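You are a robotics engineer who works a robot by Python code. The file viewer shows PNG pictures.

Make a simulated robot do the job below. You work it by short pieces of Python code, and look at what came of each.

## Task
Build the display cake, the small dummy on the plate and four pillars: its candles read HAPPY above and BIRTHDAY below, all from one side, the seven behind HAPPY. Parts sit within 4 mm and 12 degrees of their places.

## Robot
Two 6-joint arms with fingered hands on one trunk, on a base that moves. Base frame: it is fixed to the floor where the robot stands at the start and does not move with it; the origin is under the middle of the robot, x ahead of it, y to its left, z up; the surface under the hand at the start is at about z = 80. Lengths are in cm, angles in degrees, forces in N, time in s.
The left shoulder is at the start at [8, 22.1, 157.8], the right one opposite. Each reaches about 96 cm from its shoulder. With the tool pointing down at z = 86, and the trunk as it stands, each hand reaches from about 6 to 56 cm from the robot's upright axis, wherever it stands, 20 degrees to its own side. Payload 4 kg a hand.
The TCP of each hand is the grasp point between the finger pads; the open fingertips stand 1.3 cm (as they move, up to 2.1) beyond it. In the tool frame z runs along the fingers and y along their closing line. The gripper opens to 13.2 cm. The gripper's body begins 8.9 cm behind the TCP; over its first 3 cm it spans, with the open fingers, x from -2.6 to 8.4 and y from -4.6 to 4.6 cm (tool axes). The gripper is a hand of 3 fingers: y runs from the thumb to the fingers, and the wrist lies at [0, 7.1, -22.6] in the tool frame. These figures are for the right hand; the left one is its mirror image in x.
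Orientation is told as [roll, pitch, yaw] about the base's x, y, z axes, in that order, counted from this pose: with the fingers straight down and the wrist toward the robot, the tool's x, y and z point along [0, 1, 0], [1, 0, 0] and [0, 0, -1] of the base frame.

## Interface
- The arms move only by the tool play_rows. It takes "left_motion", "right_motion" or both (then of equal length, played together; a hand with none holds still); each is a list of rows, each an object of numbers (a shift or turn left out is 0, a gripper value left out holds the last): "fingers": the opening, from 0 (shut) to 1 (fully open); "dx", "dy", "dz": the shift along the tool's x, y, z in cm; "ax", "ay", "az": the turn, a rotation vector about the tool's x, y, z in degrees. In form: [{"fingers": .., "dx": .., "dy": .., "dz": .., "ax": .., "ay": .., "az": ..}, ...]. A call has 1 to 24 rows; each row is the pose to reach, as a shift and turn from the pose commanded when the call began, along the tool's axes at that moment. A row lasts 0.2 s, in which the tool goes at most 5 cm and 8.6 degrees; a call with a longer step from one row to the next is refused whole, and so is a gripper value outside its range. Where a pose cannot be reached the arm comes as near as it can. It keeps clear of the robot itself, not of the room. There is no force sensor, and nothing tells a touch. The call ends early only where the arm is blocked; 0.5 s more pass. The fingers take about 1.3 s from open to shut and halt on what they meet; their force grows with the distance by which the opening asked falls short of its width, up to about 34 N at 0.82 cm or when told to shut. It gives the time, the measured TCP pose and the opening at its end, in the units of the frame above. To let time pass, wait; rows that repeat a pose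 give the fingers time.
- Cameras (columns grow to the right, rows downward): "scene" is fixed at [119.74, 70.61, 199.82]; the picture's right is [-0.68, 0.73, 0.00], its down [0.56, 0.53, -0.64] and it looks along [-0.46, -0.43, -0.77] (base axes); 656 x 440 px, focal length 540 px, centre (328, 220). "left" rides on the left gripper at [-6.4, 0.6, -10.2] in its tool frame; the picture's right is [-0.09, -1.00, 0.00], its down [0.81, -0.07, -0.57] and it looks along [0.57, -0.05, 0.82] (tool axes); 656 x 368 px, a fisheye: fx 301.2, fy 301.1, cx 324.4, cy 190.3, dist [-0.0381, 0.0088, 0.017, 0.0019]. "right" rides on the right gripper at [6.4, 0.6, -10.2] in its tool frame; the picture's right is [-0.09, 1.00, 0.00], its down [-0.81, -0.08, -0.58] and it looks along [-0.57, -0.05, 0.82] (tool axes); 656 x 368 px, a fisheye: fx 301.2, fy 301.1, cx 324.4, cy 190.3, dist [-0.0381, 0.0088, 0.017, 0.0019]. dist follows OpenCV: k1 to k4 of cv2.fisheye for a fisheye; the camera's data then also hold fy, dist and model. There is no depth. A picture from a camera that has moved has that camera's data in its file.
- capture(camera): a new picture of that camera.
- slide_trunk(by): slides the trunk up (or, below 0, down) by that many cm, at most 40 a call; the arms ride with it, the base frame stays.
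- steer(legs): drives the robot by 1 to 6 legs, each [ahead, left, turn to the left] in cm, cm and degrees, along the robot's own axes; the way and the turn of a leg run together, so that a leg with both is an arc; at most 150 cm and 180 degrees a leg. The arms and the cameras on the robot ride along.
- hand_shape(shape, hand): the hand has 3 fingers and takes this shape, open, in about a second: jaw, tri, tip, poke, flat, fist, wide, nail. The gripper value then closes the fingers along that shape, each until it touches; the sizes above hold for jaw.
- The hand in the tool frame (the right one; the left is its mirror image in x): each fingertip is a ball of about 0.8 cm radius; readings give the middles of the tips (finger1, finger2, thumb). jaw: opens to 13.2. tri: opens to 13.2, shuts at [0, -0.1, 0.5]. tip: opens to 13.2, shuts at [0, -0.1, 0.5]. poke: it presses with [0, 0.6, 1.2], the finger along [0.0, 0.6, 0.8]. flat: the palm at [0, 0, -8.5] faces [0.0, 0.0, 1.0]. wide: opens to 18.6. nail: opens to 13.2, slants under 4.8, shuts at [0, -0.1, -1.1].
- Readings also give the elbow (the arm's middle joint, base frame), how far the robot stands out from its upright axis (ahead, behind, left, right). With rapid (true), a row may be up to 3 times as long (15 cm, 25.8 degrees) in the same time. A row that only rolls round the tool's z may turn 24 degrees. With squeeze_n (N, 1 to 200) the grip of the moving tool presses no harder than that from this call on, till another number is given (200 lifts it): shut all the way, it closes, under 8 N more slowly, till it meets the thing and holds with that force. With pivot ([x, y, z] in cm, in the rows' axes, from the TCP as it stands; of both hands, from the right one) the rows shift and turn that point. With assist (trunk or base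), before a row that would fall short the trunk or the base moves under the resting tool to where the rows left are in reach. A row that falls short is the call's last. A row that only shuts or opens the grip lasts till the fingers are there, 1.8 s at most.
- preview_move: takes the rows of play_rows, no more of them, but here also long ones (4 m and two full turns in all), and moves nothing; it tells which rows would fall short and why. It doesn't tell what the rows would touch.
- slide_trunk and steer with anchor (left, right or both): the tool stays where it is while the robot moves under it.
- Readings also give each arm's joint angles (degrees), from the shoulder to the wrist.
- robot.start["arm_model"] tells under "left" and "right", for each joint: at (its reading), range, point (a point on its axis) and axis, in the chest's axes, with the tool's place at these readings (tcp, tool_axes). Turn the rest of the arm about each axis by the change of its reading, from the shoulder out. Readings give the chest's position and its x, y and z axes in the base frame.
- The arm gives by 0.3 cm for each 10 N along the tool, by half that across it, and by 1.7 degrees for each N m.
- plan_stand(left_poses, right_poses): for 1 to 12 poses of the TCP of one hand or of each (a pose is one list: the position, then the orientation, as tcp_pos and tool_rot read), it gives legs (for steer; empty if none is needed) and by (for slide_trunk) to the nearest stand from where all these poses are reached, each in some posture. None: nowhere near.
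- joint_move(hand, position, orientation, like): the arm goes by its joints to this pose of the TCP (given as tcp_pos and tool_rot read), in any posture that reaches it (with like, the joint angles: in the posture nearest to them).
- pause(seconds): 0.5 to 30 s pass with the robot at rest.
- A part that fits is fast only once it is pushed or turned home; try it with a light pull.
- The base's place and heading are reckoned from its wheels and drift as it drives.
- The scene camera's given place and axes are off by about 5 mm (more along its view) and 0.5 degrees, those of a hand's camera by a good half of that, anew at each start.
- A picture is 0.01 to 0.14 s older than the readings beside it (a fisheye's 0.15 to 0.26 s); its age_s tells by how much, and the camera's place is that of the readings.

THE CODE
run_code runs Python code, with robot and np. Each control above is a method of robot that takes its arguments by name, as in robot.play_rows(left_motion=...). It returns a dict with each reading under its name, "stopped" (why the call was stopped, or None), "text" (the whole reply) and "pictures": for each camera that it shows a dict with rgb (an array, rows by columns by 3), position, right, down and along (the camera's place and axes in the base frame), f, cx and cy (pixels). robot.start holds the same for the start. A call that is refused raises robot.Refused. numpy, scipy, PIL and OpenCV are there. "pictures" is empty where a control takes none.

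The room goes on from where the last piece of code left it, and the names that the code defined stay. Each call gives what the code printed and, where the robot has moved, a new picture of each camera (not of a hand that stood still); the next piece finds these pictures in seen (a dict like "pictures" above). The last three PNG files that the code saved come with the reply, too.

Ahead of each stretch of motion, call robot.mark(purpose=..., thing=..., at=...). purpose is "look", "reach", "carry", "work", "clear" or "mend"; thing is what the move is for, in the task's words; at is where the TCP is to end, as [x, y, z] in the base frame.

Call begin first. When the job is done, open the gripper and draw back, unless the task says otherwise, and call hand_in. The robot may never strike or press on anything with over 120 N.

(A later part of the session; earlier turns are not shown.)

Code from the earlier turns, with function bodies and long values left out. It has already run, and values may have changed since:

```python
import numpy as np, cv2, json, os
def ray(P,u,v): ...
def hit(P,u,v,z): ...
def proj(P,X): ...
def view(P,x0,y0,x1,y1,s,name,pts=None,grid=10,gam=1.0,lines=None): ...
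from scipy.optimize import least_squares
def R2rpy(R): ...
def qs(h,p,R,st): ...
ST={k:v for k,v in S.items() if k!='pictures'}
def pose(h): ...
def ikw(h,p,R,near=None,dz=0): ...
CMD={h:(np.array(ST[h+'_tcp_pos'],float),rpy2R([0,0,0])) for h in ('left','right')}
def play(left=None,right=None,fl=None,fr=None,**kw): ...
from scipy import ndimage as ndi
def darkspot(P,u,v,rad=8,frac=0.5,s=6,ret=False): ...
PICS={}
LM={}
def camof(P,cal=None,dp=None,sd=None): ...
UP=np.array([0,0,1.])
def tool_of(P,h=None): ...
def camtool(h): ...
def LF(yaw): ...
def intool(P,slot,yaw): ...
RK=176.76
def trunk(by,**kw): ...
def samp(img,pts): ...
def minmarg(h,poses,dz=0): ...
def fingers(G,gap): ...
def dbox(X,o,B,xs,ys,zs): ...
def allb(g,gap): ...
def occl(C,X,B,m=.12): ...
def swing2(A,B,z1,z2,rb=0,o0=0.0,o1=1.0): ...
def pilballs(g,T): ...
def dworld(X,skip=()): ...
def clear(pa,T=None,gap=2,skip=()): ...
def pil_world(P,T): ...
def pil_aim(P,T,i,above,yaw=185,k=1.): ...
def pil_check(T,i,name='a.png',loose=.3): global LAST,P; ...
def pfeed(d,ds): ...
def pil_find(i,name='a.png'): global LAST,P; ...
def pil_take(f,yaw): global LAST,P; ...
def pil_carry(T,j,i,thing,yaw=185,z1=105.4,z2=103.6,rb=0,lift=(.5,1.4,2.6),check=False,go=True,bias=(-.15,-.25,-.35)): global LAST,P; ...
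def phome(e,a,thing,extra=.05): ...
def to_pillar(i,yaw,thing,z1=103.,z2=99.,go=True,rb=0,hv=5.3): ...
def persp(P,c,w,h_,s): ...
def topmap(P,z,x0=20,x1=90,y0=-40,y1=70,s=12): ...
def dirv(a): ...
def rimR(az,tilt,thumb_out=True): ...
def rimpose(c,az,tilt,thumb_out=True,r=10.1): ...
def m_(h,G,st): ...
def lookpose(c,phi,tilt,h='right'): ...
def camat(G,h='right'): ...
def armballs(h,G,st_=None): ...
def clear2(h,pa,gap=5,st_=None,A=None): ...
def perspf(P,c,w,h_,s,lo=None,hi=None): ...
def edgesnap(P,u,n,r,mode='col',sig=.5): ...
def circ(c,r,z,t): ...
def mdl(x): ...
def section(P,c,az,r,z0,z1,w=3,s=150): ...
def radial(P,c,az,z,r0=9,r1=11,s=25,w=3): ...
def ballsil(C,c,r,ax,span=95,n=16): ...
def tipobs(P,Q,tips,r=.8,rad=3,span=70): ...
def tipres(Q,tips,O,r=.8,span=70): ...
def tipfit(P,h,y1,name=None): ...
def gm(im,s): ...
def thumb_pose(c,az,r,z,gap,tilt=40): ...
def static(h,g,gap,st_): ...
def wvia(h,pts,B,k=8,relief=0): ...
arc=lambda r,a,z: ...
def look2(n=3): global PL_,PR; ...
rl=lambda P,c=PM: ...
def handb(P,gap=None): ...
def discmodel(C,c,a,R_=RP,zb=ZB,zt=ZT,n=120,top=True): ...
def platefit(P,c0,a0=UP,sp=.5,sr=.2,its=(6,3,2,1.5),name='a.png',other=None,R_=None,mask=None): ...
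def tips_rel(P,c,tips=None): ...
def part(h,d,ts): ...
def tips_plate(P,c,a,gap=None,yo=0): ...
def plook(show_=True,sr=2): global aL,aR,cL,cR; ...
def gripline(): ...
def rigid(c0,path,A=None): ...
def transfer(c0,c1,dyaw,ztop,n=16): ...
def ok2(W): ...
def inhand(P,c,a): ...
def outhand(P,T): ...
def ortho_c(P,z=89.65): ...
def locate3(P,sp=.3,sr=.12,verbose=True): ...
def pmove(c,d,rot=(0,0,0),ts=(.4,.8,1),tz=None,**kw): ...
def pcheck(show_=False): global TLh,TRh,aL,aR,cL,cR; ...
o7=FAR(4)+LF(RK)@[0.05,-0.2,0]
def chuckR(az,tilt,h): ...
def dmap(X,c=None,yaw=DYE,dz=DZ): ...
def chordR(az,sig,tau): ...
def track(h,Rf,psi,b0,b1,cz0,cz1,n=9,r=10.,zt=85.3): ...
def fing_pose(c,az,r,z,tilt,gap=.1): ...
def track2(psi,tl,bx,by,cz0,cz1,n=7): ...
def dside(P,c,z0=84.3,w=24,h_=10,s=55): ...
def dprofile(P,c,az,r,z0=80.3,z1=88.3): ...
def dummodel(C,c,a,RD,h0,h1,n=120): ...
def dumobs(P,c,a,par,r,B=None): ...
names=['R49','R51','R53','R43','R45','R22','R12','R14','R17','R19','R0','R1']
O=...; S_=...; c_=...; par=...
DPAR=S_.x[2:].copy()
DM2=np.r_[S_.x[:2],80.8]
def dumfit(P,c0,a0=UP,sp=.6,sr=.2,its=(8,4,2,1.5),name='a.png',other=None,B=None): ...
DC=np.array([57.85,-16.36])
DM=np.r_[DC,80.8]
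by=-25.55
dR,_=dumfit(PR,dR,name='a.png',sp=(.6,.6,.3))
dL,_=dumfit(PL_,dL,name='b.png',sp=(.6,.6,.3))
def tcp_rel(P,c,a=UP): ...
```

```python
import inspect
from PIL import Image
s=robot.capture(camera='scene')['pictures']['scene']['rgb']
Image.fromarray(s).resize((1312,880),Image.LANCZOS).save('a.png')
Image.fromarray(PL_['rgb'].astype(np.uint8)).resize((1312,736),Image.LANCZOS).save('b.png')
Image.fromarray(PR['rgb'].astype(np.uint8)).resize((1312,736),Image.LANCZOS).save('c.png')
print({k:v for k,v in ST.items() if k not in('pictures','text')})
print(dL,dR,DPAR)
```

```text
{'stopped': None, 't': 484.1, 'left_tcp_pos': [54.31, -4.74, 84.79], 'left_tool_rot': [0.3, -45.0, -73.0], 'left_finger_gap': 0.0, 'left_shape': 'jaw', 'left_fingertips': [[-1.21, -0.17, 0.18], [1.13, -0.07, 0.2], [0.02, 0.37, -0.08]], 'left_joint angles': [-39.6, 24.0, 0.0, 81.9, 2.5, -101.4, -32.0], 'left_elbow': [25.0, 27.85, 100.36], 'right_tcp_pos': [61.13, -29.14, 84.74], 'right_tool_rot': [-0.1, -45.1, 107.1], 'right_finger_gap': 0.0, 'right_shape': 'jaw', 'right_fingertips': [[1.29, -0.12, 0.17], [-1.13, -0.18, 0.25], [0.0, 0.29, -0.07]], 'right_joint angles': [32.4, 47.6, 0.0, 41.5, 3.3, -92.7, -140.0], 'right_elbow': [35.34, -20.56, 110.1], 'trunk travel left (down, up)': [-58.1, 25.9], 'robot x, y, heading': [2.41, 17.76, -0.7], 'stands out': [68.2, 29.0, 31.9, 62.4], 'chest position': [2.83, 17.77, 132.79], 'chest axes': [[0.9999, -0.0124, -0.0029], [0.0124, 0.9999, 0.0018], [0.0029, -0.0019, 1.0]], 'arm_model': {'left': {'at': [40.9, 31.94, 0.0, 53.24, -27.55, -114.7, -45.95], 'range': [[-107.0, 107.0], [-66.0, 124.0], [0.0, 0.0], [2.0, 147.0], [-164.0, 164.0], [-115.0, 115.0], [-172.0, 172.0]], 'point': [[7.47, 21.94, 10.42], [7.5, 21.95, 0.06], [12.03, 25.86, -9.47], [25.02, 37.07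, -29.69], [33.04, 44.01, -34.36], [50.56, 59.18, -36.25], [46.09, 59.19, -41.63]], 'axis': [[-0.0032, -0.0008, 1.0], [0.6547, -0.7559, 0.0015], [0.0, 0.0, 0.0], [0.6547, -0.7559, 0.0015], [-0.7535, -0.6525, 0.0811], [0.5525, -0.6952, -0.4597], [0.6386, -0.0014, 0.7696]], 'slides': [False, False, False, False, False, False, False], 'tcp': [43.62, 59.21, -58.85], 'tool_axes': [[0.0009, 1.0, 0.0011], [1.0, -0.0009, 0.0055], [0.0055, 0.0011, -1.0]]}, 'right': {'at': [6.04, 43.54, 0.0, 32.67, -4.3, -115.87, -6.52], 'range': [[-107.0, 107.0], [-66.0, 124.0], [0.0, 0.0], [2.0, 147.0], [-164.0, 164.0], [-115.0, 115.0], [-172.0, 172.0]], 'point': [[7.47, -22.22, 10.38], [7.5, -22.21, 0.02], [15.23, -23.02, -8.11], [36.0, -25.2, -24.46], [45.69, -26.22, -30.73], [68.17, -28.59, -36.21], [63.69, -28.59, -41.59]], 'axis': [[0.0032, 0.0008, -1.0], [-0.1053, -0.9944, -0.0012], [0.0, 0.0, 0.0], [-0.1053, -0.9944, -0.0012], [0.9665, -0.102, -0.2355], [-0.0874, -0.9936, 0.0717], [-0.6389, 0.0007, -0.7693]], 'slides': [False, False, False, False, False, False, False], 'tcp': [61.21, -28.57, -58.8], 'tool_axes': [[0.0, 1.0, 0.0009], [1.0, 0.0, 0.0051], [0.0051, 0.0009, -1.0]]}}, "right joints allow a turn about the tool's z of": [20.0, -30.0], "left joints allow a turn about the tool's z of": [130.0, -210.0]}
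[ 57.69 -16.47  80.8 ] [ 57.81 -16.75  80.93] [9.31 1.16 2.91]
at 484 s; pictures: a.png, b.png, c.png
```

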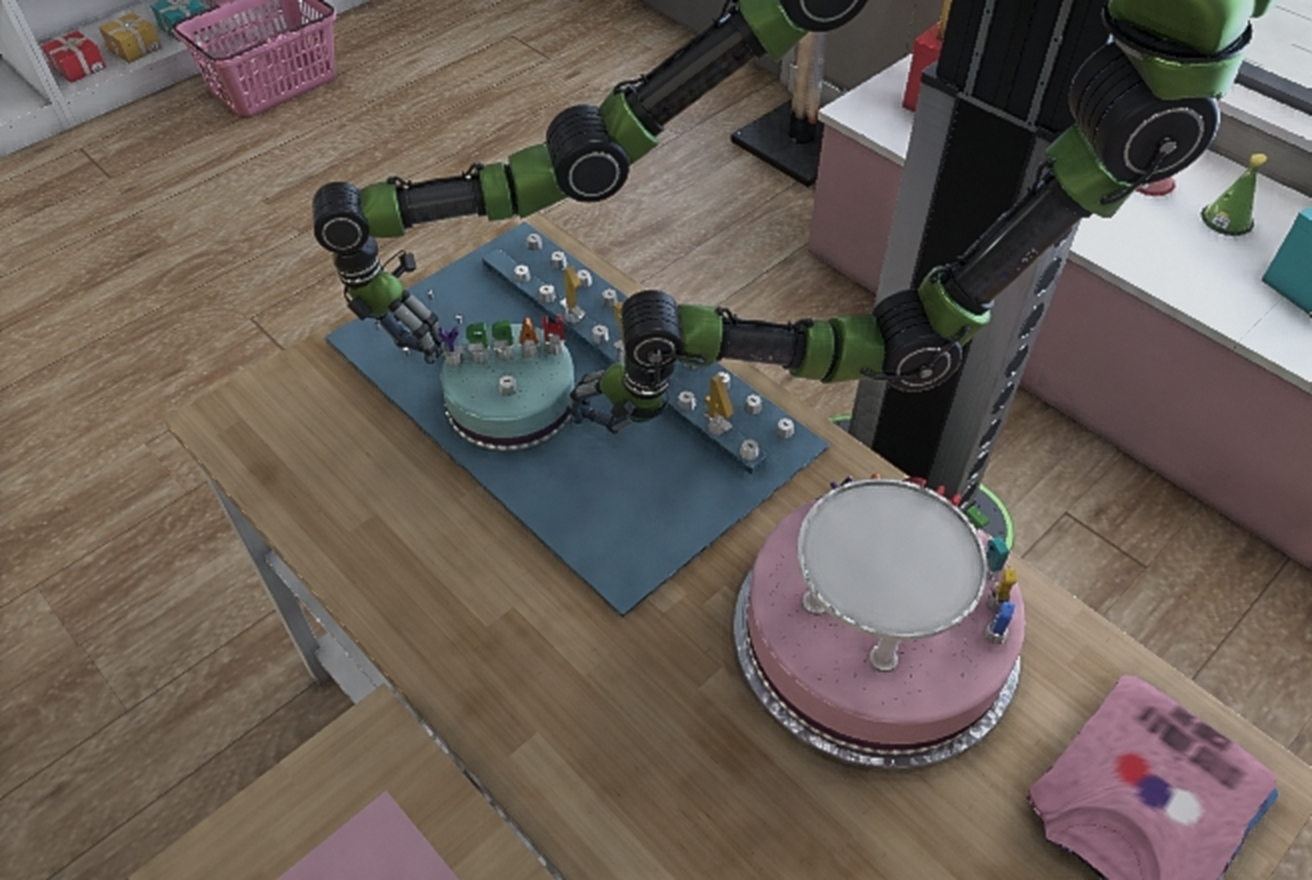

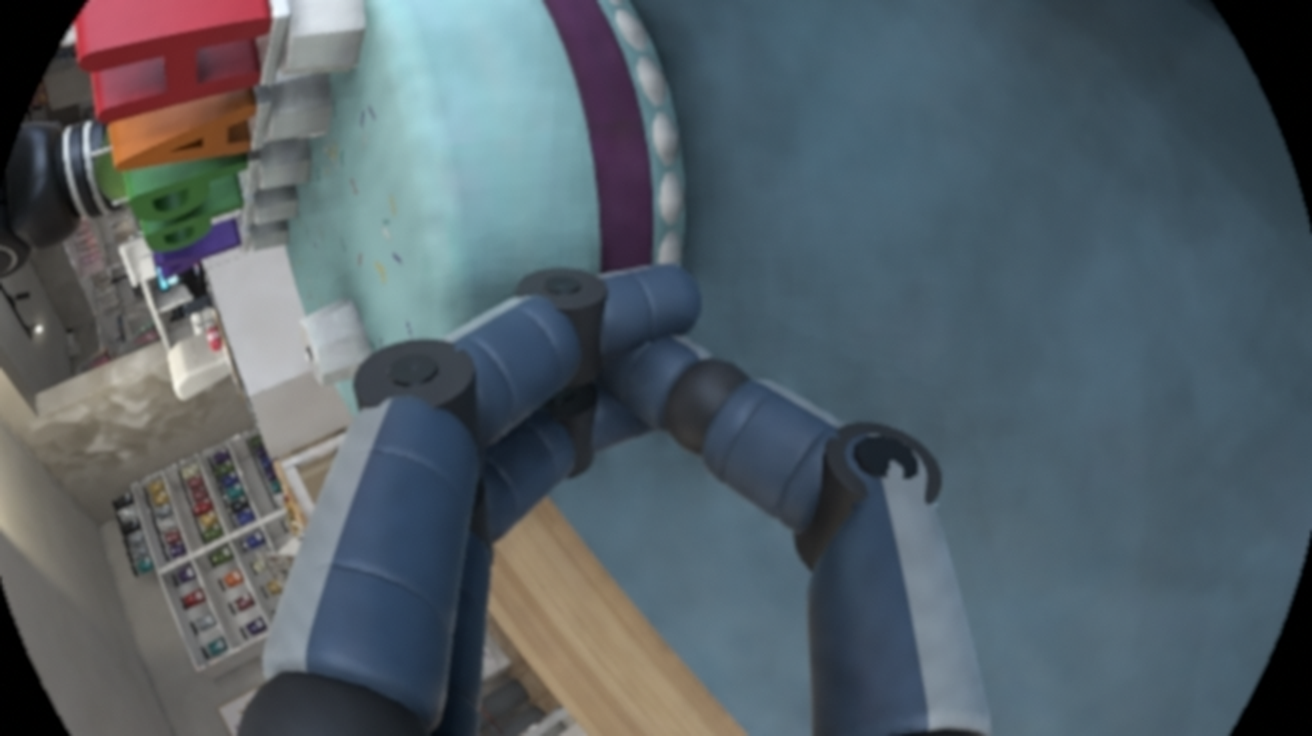

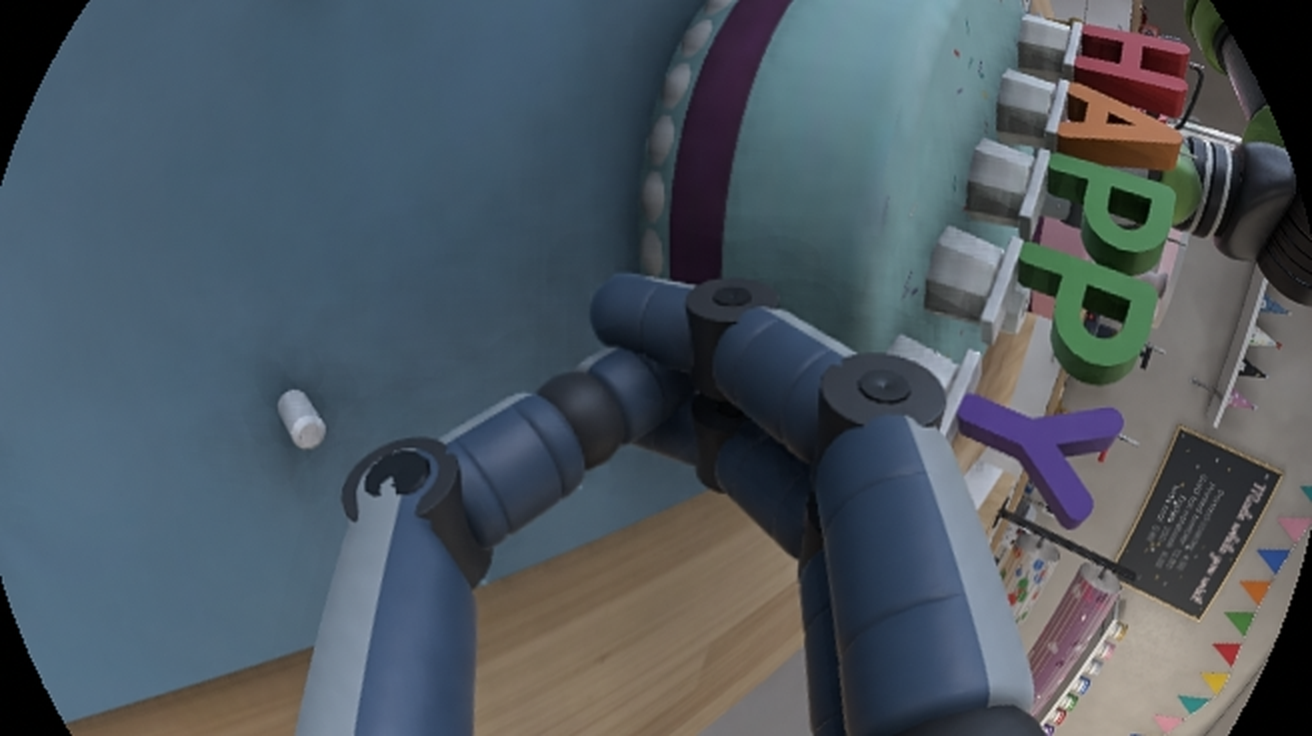

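```python
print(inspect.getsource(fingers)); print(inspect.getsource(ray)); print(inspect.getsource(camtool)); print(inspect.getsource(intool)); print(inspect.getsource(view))
def toolhit(P,u,x):
    Q=camof(P);p,R=tool_of(P);C=R.T@(Q['position']-p);d=R.T@ray(Q,u);return C+d*(x-C[0])/d[0]
for x in (1.9,2.1,2.3):
    print(x,'R dist knuckle',toolhit(PR,np.array([733,297])/2,x),'mid knuckle',toolhit(PR,np.array([884,386])/2,x),'L',toolhit(PL_,np.array([563,287])/2,-x),toolhit(PL_,np.array([413,372])/2,-x))
print('tip',toolhit(PR,np.array([628,312])/2,1.29))
view(PR,270,120,480,280,5,'a.png',gam=.6)
view(PL_,170,110,380,270,5,'b.png',gam=.6)
```

```text
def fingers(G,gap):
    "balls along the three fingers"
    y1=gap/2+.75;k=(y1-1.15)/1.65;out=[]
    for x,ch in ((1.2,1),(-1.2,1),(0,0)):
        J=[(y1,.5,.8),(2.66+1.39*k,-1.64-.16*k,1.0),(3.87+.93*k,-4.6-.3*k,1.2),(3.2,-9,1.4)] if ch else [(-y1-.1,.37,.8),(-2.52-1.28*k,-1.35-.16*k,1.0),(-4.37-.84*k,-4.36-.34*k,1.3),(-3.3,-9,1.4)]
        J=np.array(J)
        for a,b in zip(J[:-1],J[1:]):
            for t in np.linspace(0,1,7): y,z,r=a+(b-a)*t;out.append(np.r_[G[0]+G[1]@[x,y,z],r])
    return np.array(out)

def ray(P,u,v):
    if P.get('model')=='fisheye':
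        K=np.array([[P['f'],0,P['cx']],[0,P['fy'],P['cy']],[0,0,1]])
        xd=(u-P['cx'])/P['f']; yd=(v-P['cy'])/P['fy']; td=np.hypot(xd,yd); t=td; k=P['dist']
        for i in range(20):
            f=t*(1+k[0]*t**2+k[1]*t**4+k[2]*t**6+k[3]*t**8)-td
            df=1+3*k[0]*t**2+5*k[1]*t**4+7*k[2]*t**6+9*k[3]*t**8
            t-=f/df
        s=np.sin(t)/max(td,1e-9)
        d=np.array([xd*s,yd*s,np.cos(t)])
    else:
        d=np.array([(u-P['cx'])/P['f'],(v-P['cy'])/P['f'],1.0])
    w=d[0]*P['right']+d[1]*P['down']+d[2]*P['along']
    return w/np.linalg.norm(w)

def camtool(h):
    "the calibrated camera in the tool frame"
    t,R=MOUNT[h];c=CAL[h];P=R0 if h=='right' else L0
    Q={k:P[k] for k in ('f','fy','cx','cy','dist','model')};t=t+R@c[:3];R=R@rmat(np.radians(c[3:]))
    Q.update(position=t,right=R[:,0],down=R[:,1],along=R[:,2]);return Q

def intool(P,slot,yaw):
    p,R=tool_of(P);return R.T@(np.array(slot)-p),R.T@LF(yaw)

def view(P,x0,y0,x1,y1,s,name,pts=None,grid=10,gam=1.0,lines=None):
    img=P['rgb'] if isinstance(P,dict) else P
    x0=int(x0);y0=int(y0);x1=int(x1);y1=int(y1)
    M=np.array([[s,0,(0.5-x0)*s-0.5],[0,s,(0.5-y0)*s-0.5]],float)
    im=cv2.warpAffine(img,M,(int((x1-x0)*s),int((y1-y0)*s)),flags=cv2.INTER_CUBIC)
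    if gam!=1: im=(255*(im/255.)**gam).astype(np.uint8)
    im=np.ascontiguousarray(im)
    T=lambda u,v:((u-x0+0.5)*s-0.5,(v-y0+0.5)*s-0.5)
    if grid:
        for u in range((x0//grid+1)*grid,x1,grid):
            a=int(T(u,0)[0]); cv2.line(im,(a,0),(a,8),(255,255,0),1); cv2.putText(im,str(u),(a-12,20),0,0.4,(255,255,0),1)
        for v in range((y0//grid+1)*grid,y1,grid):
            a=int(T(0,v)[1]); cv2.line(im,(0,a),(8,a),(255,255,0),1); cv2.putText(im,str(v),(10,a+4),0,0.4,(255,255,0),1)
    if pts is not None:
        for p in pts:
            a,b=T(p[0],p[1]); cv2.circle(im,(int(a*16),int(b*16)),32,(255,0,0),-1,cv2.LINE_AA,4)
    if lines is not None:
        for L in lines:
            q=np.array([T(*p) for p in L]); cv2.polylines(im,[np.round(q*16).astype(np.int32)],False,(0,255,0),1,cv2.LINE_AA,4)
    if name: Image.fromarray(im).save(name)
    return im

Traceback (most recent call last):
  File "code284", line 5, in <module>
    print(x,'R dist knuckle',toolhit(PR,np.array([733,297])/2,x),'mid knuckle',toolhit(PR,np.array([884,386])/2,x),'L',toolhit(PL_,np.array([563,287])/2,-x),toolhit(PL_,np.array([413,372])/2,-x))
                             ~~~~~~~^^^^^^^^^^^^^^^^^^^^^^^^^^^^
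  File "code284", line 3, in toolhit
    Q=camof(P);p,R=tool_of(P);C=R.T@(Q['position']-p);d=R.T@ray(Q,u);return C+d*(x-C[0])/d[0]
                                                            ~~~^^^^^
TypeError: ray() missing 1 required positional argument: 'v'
at 484 s; pictures: none, as the robot has not moved
```

```python
def toolhit(P,u,x):
    Q=camof(P);p,R=tool_of(P);C=R.T@(Q['position']-p);d=R.T@ray(Q,*u);return C+d*(x-C[0])/d[0]
for x in (1.9,2.1,2.3):
    print(x,'R dist knuckle',toolhit(PR,np.array([733,297])/2,x),'mid knuckle',toolhit(PR,np.array([884,386])/2,x),'L',toolhit(PL_,np.array([563,287])/2,-x),toolhit(PL_,np.array([413,372])/2,-x))
print('tip',toolhit(PR,np.array([628,312])/2,1.29))
view(PR,270,120,480,280,5,'a.png',gam=.6)
view(PL_,170,110,380,270,5,'b.png',gam=.6)
```

```text
1.9 R dist knuckle [ 1.9   1.75 -1.1 ] mid knuckle [ 1.9   3.49 -3.93] L [-1.9   1.63 -1.1 ] [-1.9   3.42 -3.94]
2.1 R dist knuckle [ 2.1   1.7  -1.48] mid knuckle [ 2.1   3.38 -4.2 ] L [-2.1   1.58 -1.49] [-2.1   3.3  -4.21]
2.3 R dist knuckle [ 2.3   1.66 -1.87] mid knuckle [ 2.3   3.26 -4.46] L [-2.3   1.54 -1.89] [-2.3   3.18 -4.48]
tip [ 1.29 -0.14 -0.2 ]
at 484 s; pictures: a.png, b.png
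```

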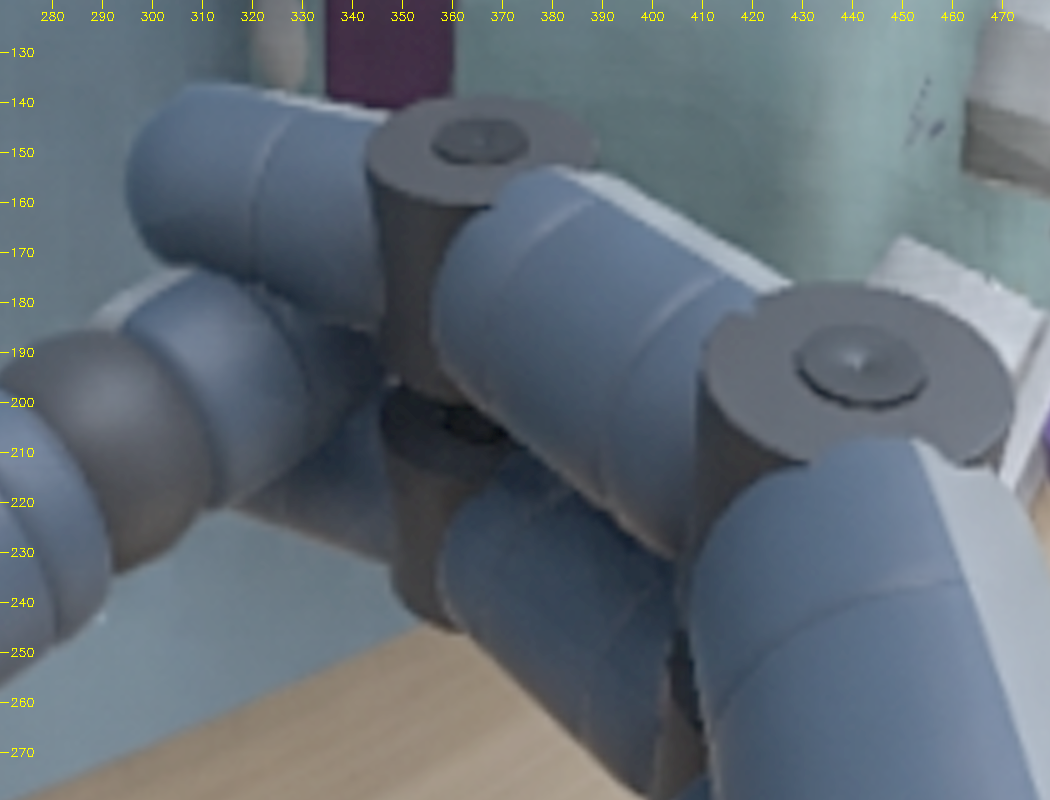

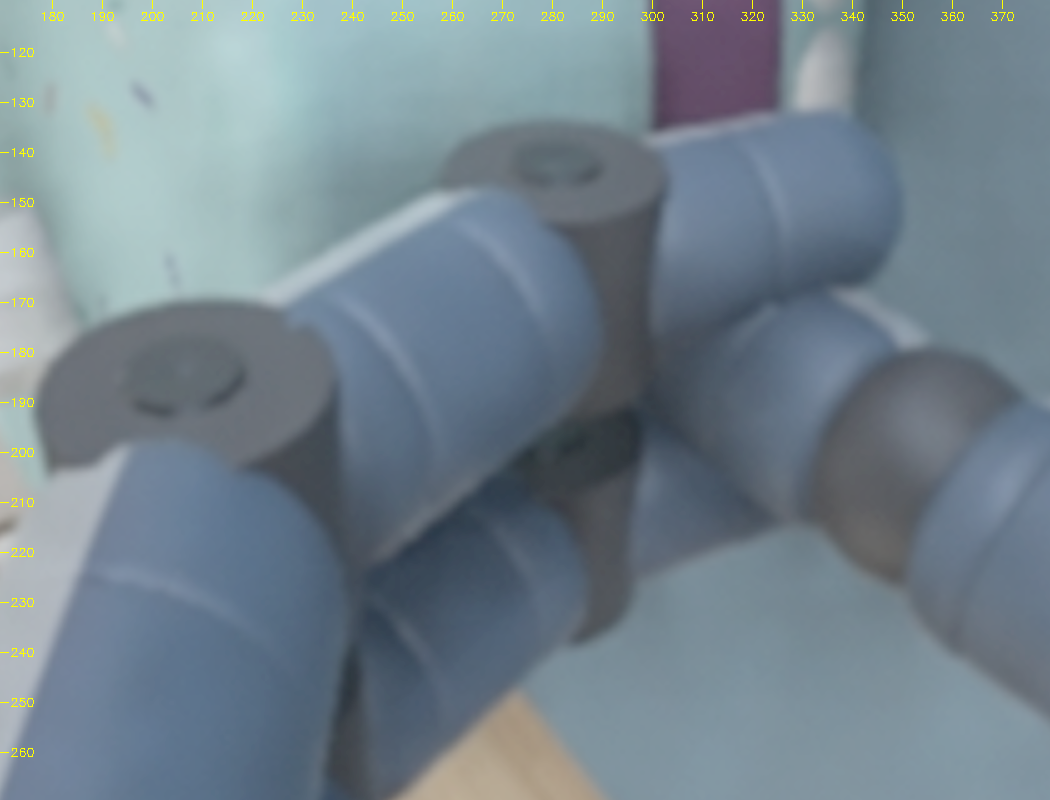

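```python
W={}
for h,P,c,az in (('left',PL_,dL,107),('right',PR,dR,287)):
    p0=CMD[h][0];off=pose(h)[0]-tool_of(P)[0];print(h,'off',off)
    T=lambda r:c+off+dirv(az)*r+UP*3.8
    W[h]=[(p,CMD[h][1]) for p in (p0+(T(10.5)-p0)*.35,p0+(T(10.5)-p0)*.75,T(10.5),T(10.25),T(10.0),T(9.8),T(9.7))]
if ok2(W):
    robot.mark(purpose='reach',thing='small dummy',at=[float(x) for x in W['right'][-1][0]])
    play(**W)
    look2()
    dL1,aL1=dumfit(PL_,dL,name='a.png');tcp_rel(PL_,dL1)
    dR1,aR1=dumfit(PR,dR,name='b.png');tcp_rel(PR,dR1)
    print(gripline(),ST['left_fingertips'],ST['right_fingertips'])
```

```text
left off [-0.05  0.22  0.09]
right off [-0.11  0.04  0.04]
every row is in reach [(14.4, 0), (12.5, 0)]
left t 486.1 at [54.64 -6.68 84.55] [0.2, -45.0, -72.9] err [-0.17  0.29 -0.15] [0.07 0.1  0.03] gap 0.0 q [ -41.   26.   78.    2. -100.  -31.] chest [2.82, 17.79, 132.79]
right t 486.1 at [ 60.45 -26.44  84.86] [-0.1, -45.0, 106.9] err [-0.08 -0.46  0.09] [ 0.   0.  -0.1] gap 0.0 q [  31.   42.   52.    3.  -97. -138.] chest [2.82, 17.79, 132.79]
L174 dummy [ 57.72 -16.1   81.45] tilt [-2.56  0.03] sd [0.04 0.05 0.1  0.37 0.2 ] [(13, 0.15), (11, -0.02), (1, 0.55)] rms 0.19
left r 9.80 z 3.03 az 108.5 [  0.3 -45.1 -73. ]
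R175 dummy [ 57.77 -16.88  80.89] tilt [-0.    0.01] sd [0.04 0.05 0.08 0.19 0.2 ] [(14, 0.0), (13, 0.01), (0, None)] rms 0.14
right r 10.10 z 3.87 az 285.8 [ -0.1 -45.2 107. ]
(np.float64(106.33007892809609), np.float64(20.66361536614539), np.float64(-0.3100000000000023)) [[-1.2, -0.27, 0.22], [1.15, -0.32, 0.24], [0.0, 0.21, 0.16]] [[1.11, -0.35, 0.13], [-1.22, -0.34, 0.23], [-0.02, 0.03, 0.12]]
at 487 s; pictures: scene, right, left, a.png, b.png
```

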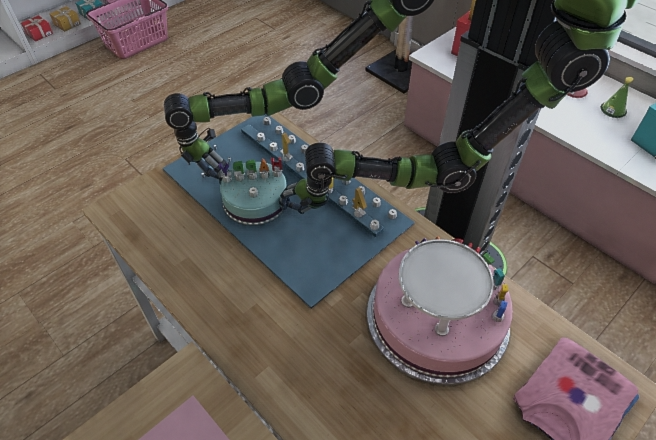

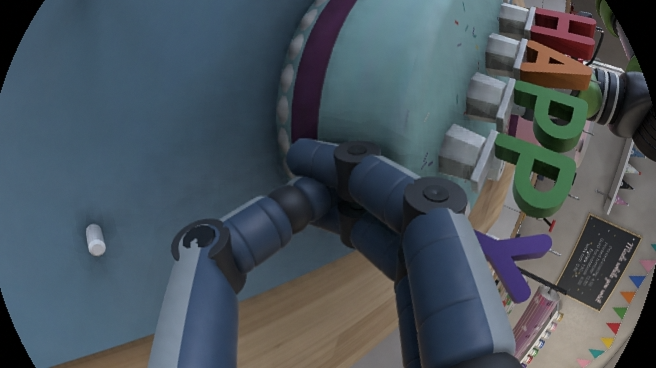

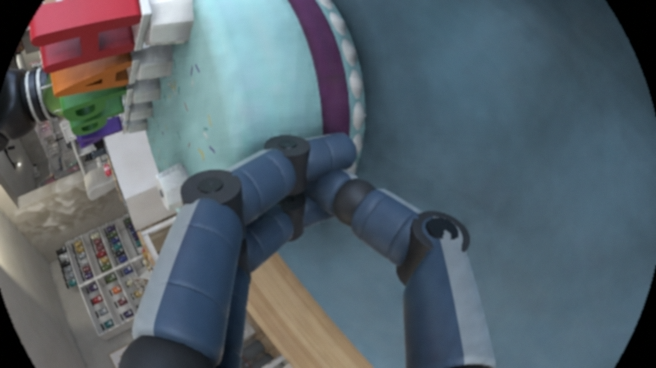

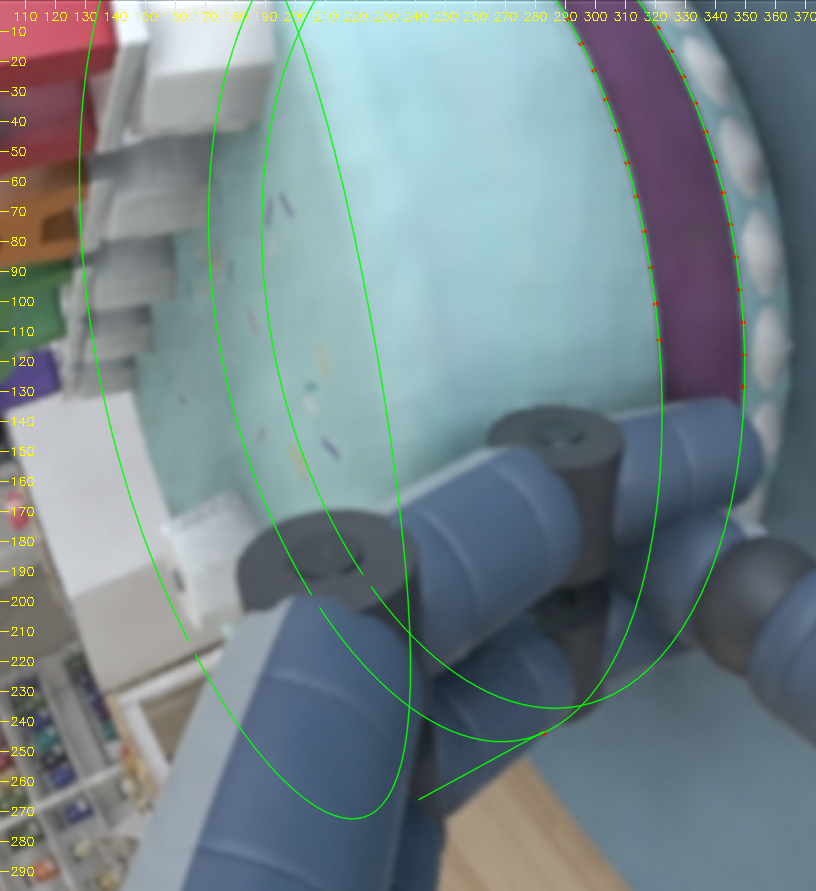

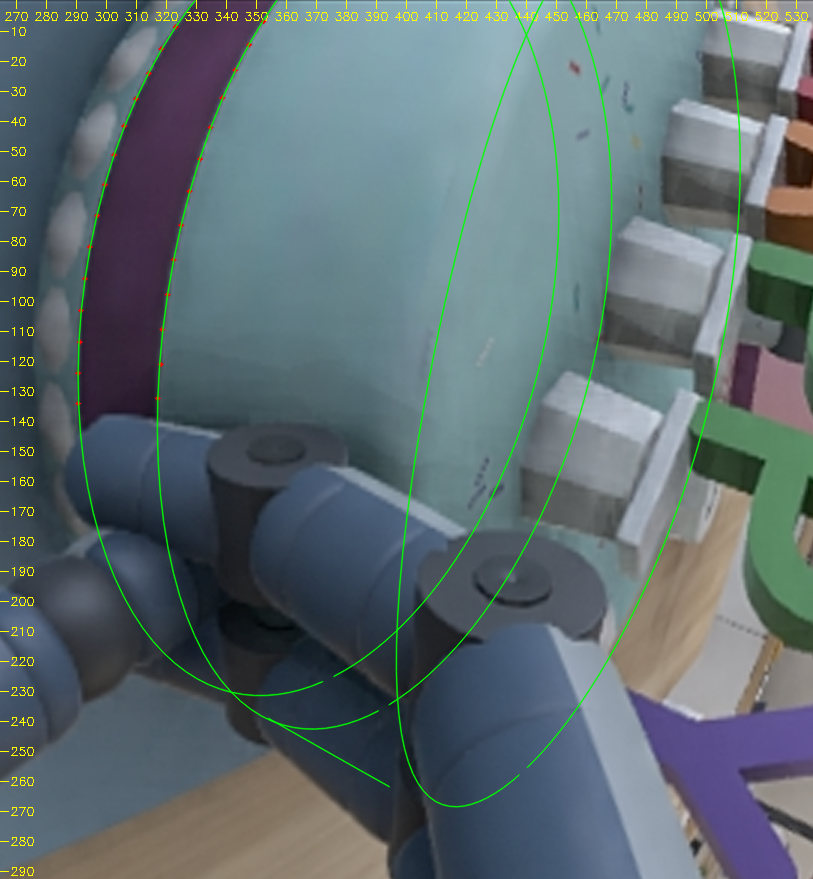

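```python
BALL=lambda P:np.r_[handb(P)+[0,0,0,.15]]
def dfit2(cL,cR,sr=.05,names=(None,None)):
    out=[]
    for P,c,nm in ((PL_,cL,names[0]),(PR,cR,names[1])):
        p,R=tool_of(P);B=np.r_[handb(P),[np.r_[p+R@[x,y,z],1.2] for x in (-1.2,0,1.2) for y,z in ((0,.2),(.8,-.6),(1.6,-1.4),(2.4,-2.8))]]
        c1,a1=dumfit(P,c,sr=sr,name=nm,B=B);tcp_rel(P,c1,a1);out.append(c1)
    return out
dL1,dR1=dfit2(dL,dR)
PL0,PR0=PL_,PR
robot.mark(purpose='carry',thing='small dummy',at=[57.2,35.4,103.9])
trunk(2)
look2();dL2,dR2=dfit2(dL1+2*UP,dR1+2*UP)
print(gripline(),ST['left_fingertips'],ST['right_fingertips'])
def flow(Pa,Pb,boxes):
    A=cv2.cvtColor(Pa['rgb'].astype(np.uint8),cv2.COLOR_RGB2GRAY);B=cv2.cvtColor(Pb['rgb'].astype(np.uint8),cv2.COLOR_RGB2GRAY);out=[]
    for x0,y0,x1,y1 in boxes:
        m=10;xa,ya=max(0,x0-m),max(0,y0-m);r=cv2.matchTemplate(B[ya:y1+m,xa:x1+m],A[y0:y1,x0:x1],cv2.TM_CCOEFF_NORMED);i,j=np.unravel_index(r.argmax(),r.shape);f=lambda l,c,r_:.5*(l-r_)/(l-2*c+r_)
        di=f(*r[i-1:i+2,j]) if 0<i<r.shape[0]-1 else 0;dj=f(*r[i,j-1:j+2]) if 0<j<r.shape[1]-1 else 0
        out.append((round(float(j+dj+xa-x0),2),round(float(i+di+ya-y0),2),round(float(r.max()),2)))
    return out
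BXL=[(290,20,345,75),(315,75,358,128),(140,12,200,60),(60,15,130,90),(175,60,225,160)];BXR=[(285,20,345,75),(282,75,330,128),(440,110,495,180),(500,30,570,120),(515,120,570,200)]
print('L',flow(PL0,PL_,BXL));print('R',flow(PR0,PR,BXR))
```

```text
L174 dummy [ 57.67 -16.68  80.7 ] tilt [-0. -0.] sd [0.03 0.05 0.05 0.05 0.05] [(12, -0.0), (11, -0.01), (0, None)] rms 0.07
left r 10.34 z 3.78 az 107.2 [  0.3 -45.1 -73. ]
R175 dummy [ 57.77 -16.87  80.86] tilt [0. 0.] sd [0.03 0.05 0.06 0.05 0.05] [(13, -0.01), (11, 0.01), (0, None)] rms 0.13
right r 10.12 z 3.89 az 285.7 [ -0.1 -45.2 107. ]
left [54.8  -6.59 86.29] err [-0.01  0.38 -0.41] [ -41.   26.   78.    2. -100.  -31.]
right [ 60.57 -26.53  86.72] err [ 0.04 -0.55 -0.05] [  31.   42.   51.    4.  -97. -138.]
chest [2.97, 17.77, 134.85]
L176 dummy [ 57.78 -16.69  82.36] tilt [-0. -0.] sd [0.03 0.05 0.05 0.05 0.05] [(13, 0.01), (11, -0.02), (0, None)] rms 0.08
left r 10.41 z 3.93 az 107.3 [  0.1 -44.9 -72.9]
R177 dummy [ 57.9  -16.96  82.94] tilt [-0.  0.] sd [0.03 0.05 0.05 0.05 0.05] [(13, 0.01), (11, 0.01), (0, None)] rms 0.14
right r 10.04 z 3.75 az 286.0 [ -0.1 -45.2 106.9]
(np.float64(106.14643289875745), np.float64(20.748440905282497), np.float64(-0.4200000000000017)) [[-1.12, -0.36, 0.31], [1.2, -0.5, 0.25], [-0.03, 0.24, 0.23]] [[1.12, -0.23, 0.26], [-1.23, -0.31, 0.33], [-0.02, 0.03, 0.12]]
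L [(1.04, 0.68, 0.99), (0.66, -0.57, 0.99), (1.97, -0.9, 0.99), (0.05, -0.92, 0.99), (1.1, -0.73, 0.98)]
R [(-0.0, 0.61, 0.94), (0.82, -1.13, 0.97), (-0.15, -0.86, 0.98), (-1.83, -0.52, 0.95), (-0.96, -1.63, 0.93)]
at 488 s; pictures: scene, right, left
```

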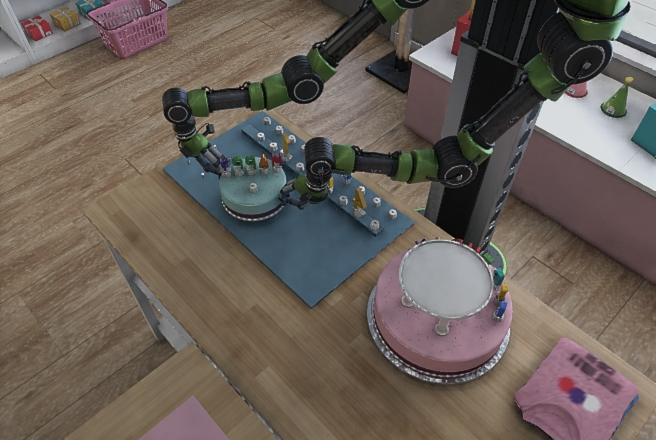

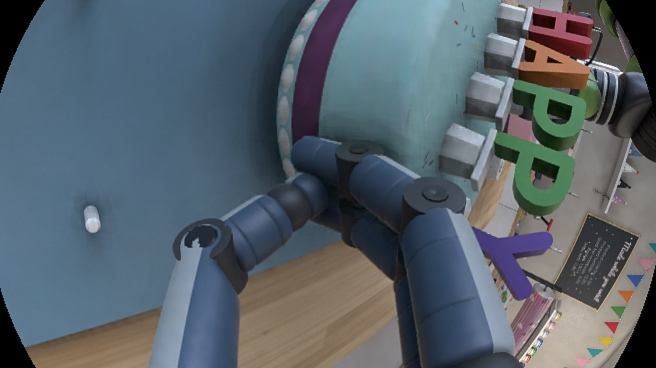

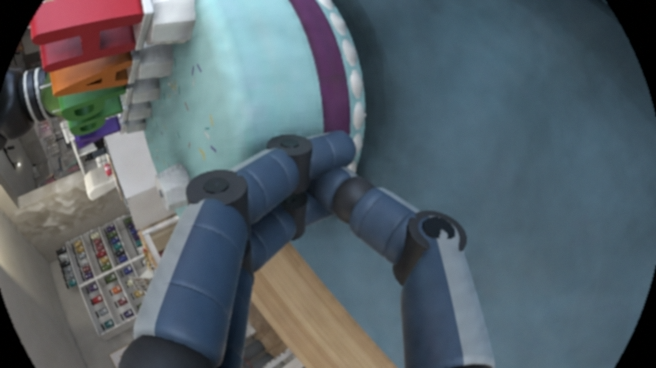

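```python
PL1,PR1=PL_,PR
robot.pause(seconds=1.5);look2()
print('L',flow(PL1,PL_,BXL));print('R',flow(PR1,PR,BXR))
c0=(CMD['left'][0]+CMD['right'][0])/2-3.8*UP;print(c0,np.linalg.norm(CMD['left'][0]-CMD['right'][0]))
def carry(c0,ce,dy=-54.95,bul=2.,n=24,sq=.1):
    ts=np.linspace(0,1,n+1)[1:];ss=ts-np.sin(2*np.pi*ts)/(2*np.pi)*.85
    W=rigid(c0,[(c0+(ce-c0)*s+np.array([bul,0,0])*np.sin(np.pi*s),dy*s) for s in ss])
    for i in range(n):
        d=W['left'][i][0]-W['right'][i][0];d/=np.linalg.norm(d);k=sq*min(1,(i+1)/3)
        W['left'][i]=(W['left'][i][0]-d*k,W['left'][i][1]);W['right'][i]=(W['right'][i][0]+d*k,W['right'][i][1])
    return W
for bul in (0,2,4):
    W=carry(c0,np.r_[54.6,44.75,c0[2]],bul=bul,n=48);ok2(W)
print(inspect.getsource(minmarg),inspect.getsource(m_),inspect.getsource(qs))
```

```text
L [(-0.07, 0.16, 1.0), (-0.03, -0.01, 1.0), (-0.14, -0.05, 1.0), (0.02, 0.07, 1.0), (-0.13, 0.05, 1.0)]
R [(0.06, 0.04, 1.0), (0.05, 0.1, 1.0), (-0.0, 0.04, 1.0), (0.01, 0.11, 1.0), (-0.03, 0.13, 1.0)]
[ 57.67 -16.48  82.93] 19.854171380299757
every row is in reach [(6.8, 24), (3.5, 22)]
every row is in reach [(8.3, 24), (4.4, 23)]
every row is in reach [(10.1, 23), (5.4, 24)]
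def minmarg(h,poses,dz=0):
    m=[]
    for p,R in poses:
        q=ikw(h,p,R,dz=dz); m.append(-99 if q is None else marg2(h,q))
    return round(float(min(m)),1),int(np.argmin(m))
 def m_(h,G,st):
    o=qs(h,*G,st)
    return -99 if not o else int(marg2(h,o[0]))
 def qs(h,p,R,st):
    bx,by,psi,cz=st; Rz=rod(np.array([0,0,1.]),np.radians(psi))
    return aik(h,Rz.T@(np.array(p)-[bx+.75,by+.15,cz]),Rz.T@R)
at 490 s; pictures: scene
```

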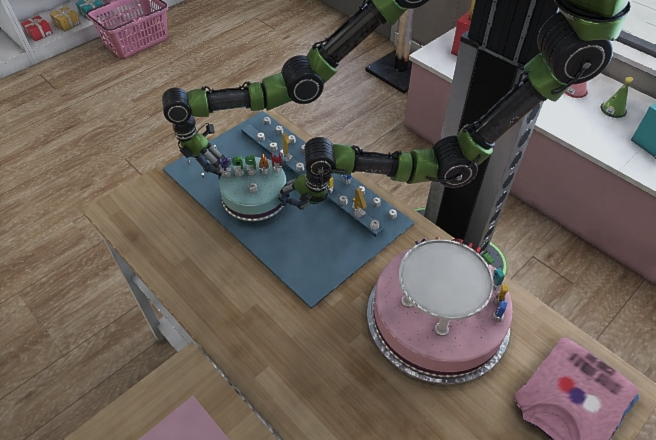

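```python
def carry(c0,ce,dy=-54.95,bul=2.,n=24,sq=.1,lead=0.,zp=2.):
    ts=np.linspace(0,1,n+1)[1:];ss=ts-np.sin(2*np.pi*ts)/(2*np.pi)*.85
    W=rigid(c0,[(c0+(ce-c0)*[s,s,1-(1-s)**zp]+np.array([bul,0,0])*np.sin(np.pi*s),dy*(s+lead*np.sin(np.pi*s))) for s in ss])
    for i in range(n):
        d=W['left'][i][0]-W['right'][i][0];d/=np.linalg.norm(d);k=sq*min(1,(i+1)/3)
        W['left'][i]=(W['left'][i][0]-d*k,W['left'][i][1]);W['right'][i]=(W['right'][i][0]+d*k,W['right'][i][1])
    return W
for dz in (0,-3.5):
  for bul in (2,4,6):
    for lead in (-.15,0,.15):
        W=carry(c0,np.r_[54.6,44.75,c0[2]+dz],bul=bul,n=16,lead=lead);print(dz,bul,lead,[minmarg(h,W[h]) for h in W])
W=carry(c0,np.r_[54.6,44.75,c0[2]-3.5],bul=4,n=12)
for i in range(12): print(ikw('left',*W['left'][i]).round(0),ikw('right',*W['right'][i]).round(0))
```

```text
0 2 -0.15 [(6.9, 8), (5.2, 8)]
0 2 0 [(8.4, 7), (4.4, 7)]
0 2 0.15 [(10.3, 7), (3.9, 7)]
0 4 -0.15 [(8.3, 7), (6.1, 8)]
0 4 0 [(10.1, 7), (5.4, 7)]
0 4 0.15 [(12.3, 6), (4.7, 7)]
0 6 -0.15 [(9.9, 7), (7.1, 9)]
0 6 0 [(12.0, 6), (6.4, 8)]
0 6 0.15 [(13.8, 5), (5.7, 7)]
-3.5 2 -0.15 [(11.0, 7), (9.4, 7)]
-3.5 2 0 [(12.3, 6), (8.3, 6)]
-3.5 2 0.15 [(13.8, 5), (7.4, 6)]
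-3.5 4 -0.15 [(12.3, 6), (10.7, 7)]
-3.5 4 0 [(13.7, 5), (9.6, 6)]
-3.5 4 0.15 [(14.8, 4), (8.5, 6)]
-3.5 6 -0.15 [(13.7, 6), (11.9, 8)]
-3.5 6 0 [(14.7, 4), (10.8, 7)]
-3.5 6 0.15 [(15.4, 3), (9.6, 6)]
[-40.  26.  77.   3. -99. -33.] [  30.   41.   53.    3.  -98. -136.]
[ -37.   25.   79.    3. -100.  -37.] [  28.   38.   58.    4.  -99. -133.]
[ -32.   24.   81.    4. -101.  -45.] [  25.   33.   65.    4. -102. -126.]
[ -25.   22.   82.    5. -101.  -58.] [  20.   27.   75.    5. -104. -115.]
[ -15.   23.   80.    5. -101.  -75.] [  12.   20.   85.    5. -105. -100.]
[  -5.   25.   76.    5. -101.  -94.] [   2.   13.   93.    5. -105.  -80.]
[   4.   28.   70.    5. -100. -111.] [ -12.    8.   99.    4. -104.  -59.]
[  11.   31.   64.    4.  -98. -126.] [ -25.    7.  100.    3. -103.  -39.]
[  16.   34.   59.    4.  -97. -137.] [ -36.    8.   98.    2. -102.  -23.]
[  19.   37.   55.    3.  -95. -143.] [ -42.   10.   96.    1. -101.  -13.]
[  21.   38.   52.    3.  -94. -147.] [ -45.   11.   94.    1. -100.   -8.]
[  21.   39.   51.    3.  -94. -148.] [ -47.   12.   93.    0. -100.   -6.]
at 490 s; pictures: none, as the robot has not moved
```

```python
trunk(23.5)
c0=(CMD['left'][0]+CMD['right'][0])/2-3.8*UP;ce=np.r_[54.6,44.75,c0[2]-3.3];A0=dict(CMD)
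def carry2(s0,s1,n=22,bul=4.,dy=-54.95,sq0=0,sq1=.1):
    ts=np.linspace(0,1,n+1)[1:];ss=s0+(s1-s0)*(ts-np.sin(2*np.pi*ts)/(2*np.pi)*.6)
    W=rigid(c0,[(c0+(ce-c0)*[s,s,1-(1-s)**2]+np.array([bul,0,0])*np.sin(np.pi*s),dy*s) for s in ss],A0)
    for i in range(n):
        d=W['left'][i][0]-W['right'][i][0];d/=np.linalg.norm(d);k=sq0+(sq1-sq0)*min(1,(i+1)/3)
        W['left'][i]=(W['left'][i][0]-d*k,W['left'][i][1]);W['right'][i]=(W['right'][i][0]+d*k,W['right'][i][1])
    return W
print(gripline())
W=carry2(0,.5,n=20)
if ok2(W):
    play(**W);look2();print(gripline(),ST['left_fingertips'],ST['right_fingertips'])
    print('L',flow(PL1,PL_,BXL));print('R',flow(PR1,PR,BXR))
```

```text
left [ 54.65  -6.53 109.75] err [-0.16  0.44 -0.45] [ -41.   26.   78.    2. -100.  -31.]
right [ 60.53 -26.43 110.33] err [-0.   -0.45  0.06] [  31.   42.   52.    4.  -97. -138.]
chest [2.97, 17.63, 158.33]
(np.float64(106.46121845431357), np.float64(20.750527704133212), np.float64(-0.5799999999999983))
every row is in reach [(13.4, 11), (9.2, 15)]
left t 498.1 at [ 62.09  24.33 107.76] [0.1, -45.1, -99.9] err [0.13 0.54 0.04] [0.02 0.14 0.43] gap 0.0 q [  -4.   24.   77.    5. -102.  -94.] chest [2.87, 17.88, 158.29]
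right t 498.1 at [ 58.12   4.05 107.81] [0.0, -45.2, 79.5] err [-0.19 -0.43  0.01] [0.21 0.03 0.05] gap 0.0 q [   2.   13.   94.    5. -106.  -81.] chest [2.87, 17.88, 158.29]
(np.float64(78.92920617705758), np.float64(20.674743045561655), np.float64(-0.03999999999999204)) [[-1.12, -0.36, 0.31], [1.2, -0.5, 0.25], [-0.03, 0.24, 0.23]] [[1.17, -0.36, 0.33], [-1.23, -0.49, 0.32], [0.0, 0.1, 0.14]]
L [(5.91, 1.07, 0.97), (4.69, -0.57, 0.98), (9.23, -2.55, 0.96), (7.03, -4.13, 0.95), (6.98, -2.15, 0.92)]
R [(-5.09, 1.52, 0.94), (-4.26, -1.41, 0.97), (-4.85, -0.6, 0.94), (-3.06, -1.65, 0.95), (-3.91, -1.61, 0.85)]
at 499 s; pictures: scene, right, left
```

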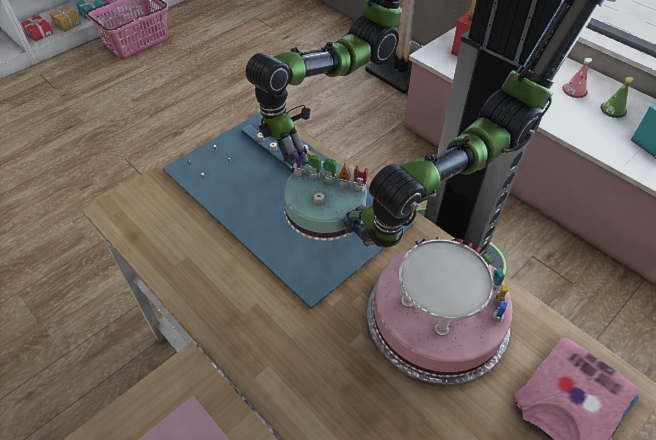

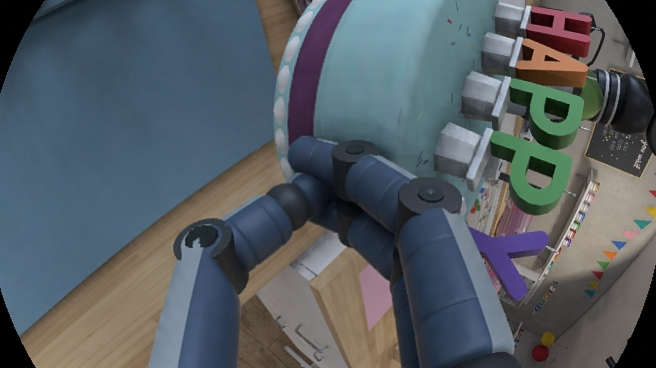

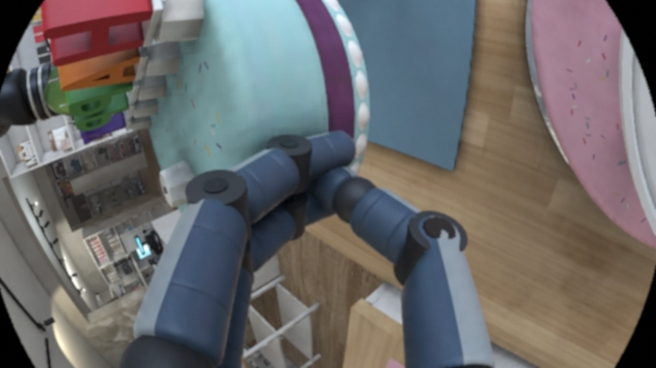

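```python
PL2,PR2=PL_,PR
cm=(pose('left')[0]+pose('right')[0])/2-4.05*UP
dfit2(cm,cm,sr=1.5)
W=carry2(.5,1,n=20,sq0=.1,sq1=.13)
if ok2(W):
    play(**W);look2();print(gripline(),ST['left_fingertips'],ST['right_fingertips'])
    print('L',flow(PL2,PL_,BXL));print('R',flow(PR2,PR,BXR))
```

```text
L180 dummy [ 60.39  14.12 103.7 ] tilt [-1.31 -0.06] sd [0.13 0.16 0.37 0.8  1.08] [(13, 0.01), (11, -0.01), (0, None)] rms 0.07
left r 10.21 z 3.96 az 80.6 [ -0.  -45.1 -99.8]
R181 dummy [ 60.46  13.85 103.66] tilt [-0.92  0.34] sd [0.11 0.16 0.39 0.86 1.01] [(14, 0.02), (11, 0.0), (0, None)] rms 0.11
right r 10.09 z 4.08 az 257.6 [  0.  -45.2  79.5]
every row is in reach [(13.9, 0), (9.4, 0)]
left t 503.1 at [ 60.91  53.08 107.  ] [0.2, -44.7, -127.8] err [0.25 0.63 0.1 ] [ 0.36 -0.19  0.08] gap 0.0 q [  22.   38.   53.    3.  -95. -148.] chest [2.85, 18.19, 158.32]
right t 503.1 at [ 48.13  36.81 106.84] [-0.1, -44.8, 51.9] err [-0.41 -0.24 -0.13] [-0.16  0.12 -0.15] gap 0.0 q [ -47.   11.   95.    0. -101.   -6.] chest [2.85, 18.19, 158.32]
(np.float64(51.772767743473636), np.float64(20.68580431116953), np.float64(0.1700000000000017)) [[-1.12, -0.36, 0.31], [1.19, -0.35, 0.29], [-0.07, 0.09, 0.17]] [[1.17, -0.36, 0.33], [-1.23, -0.49, 0.32], [0.0, 0.1, 0.14]]
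L [(3.01, 4.87, 0.97), (0.91, -1.61, 0.99), (0.87, -0.54, 0.58), (2.21, -0.94, 0.76), (1.41, -0.44, 0.86)]
R [(2.15, 1.31, 0.97), (1.87, -1.9, 0.99), (1.31, 1.88, 0.95), (3.36, 2.12, 0.95), (1.43, 2.88, 0.76)]
at 504 s; pictures: scene, right, left
```

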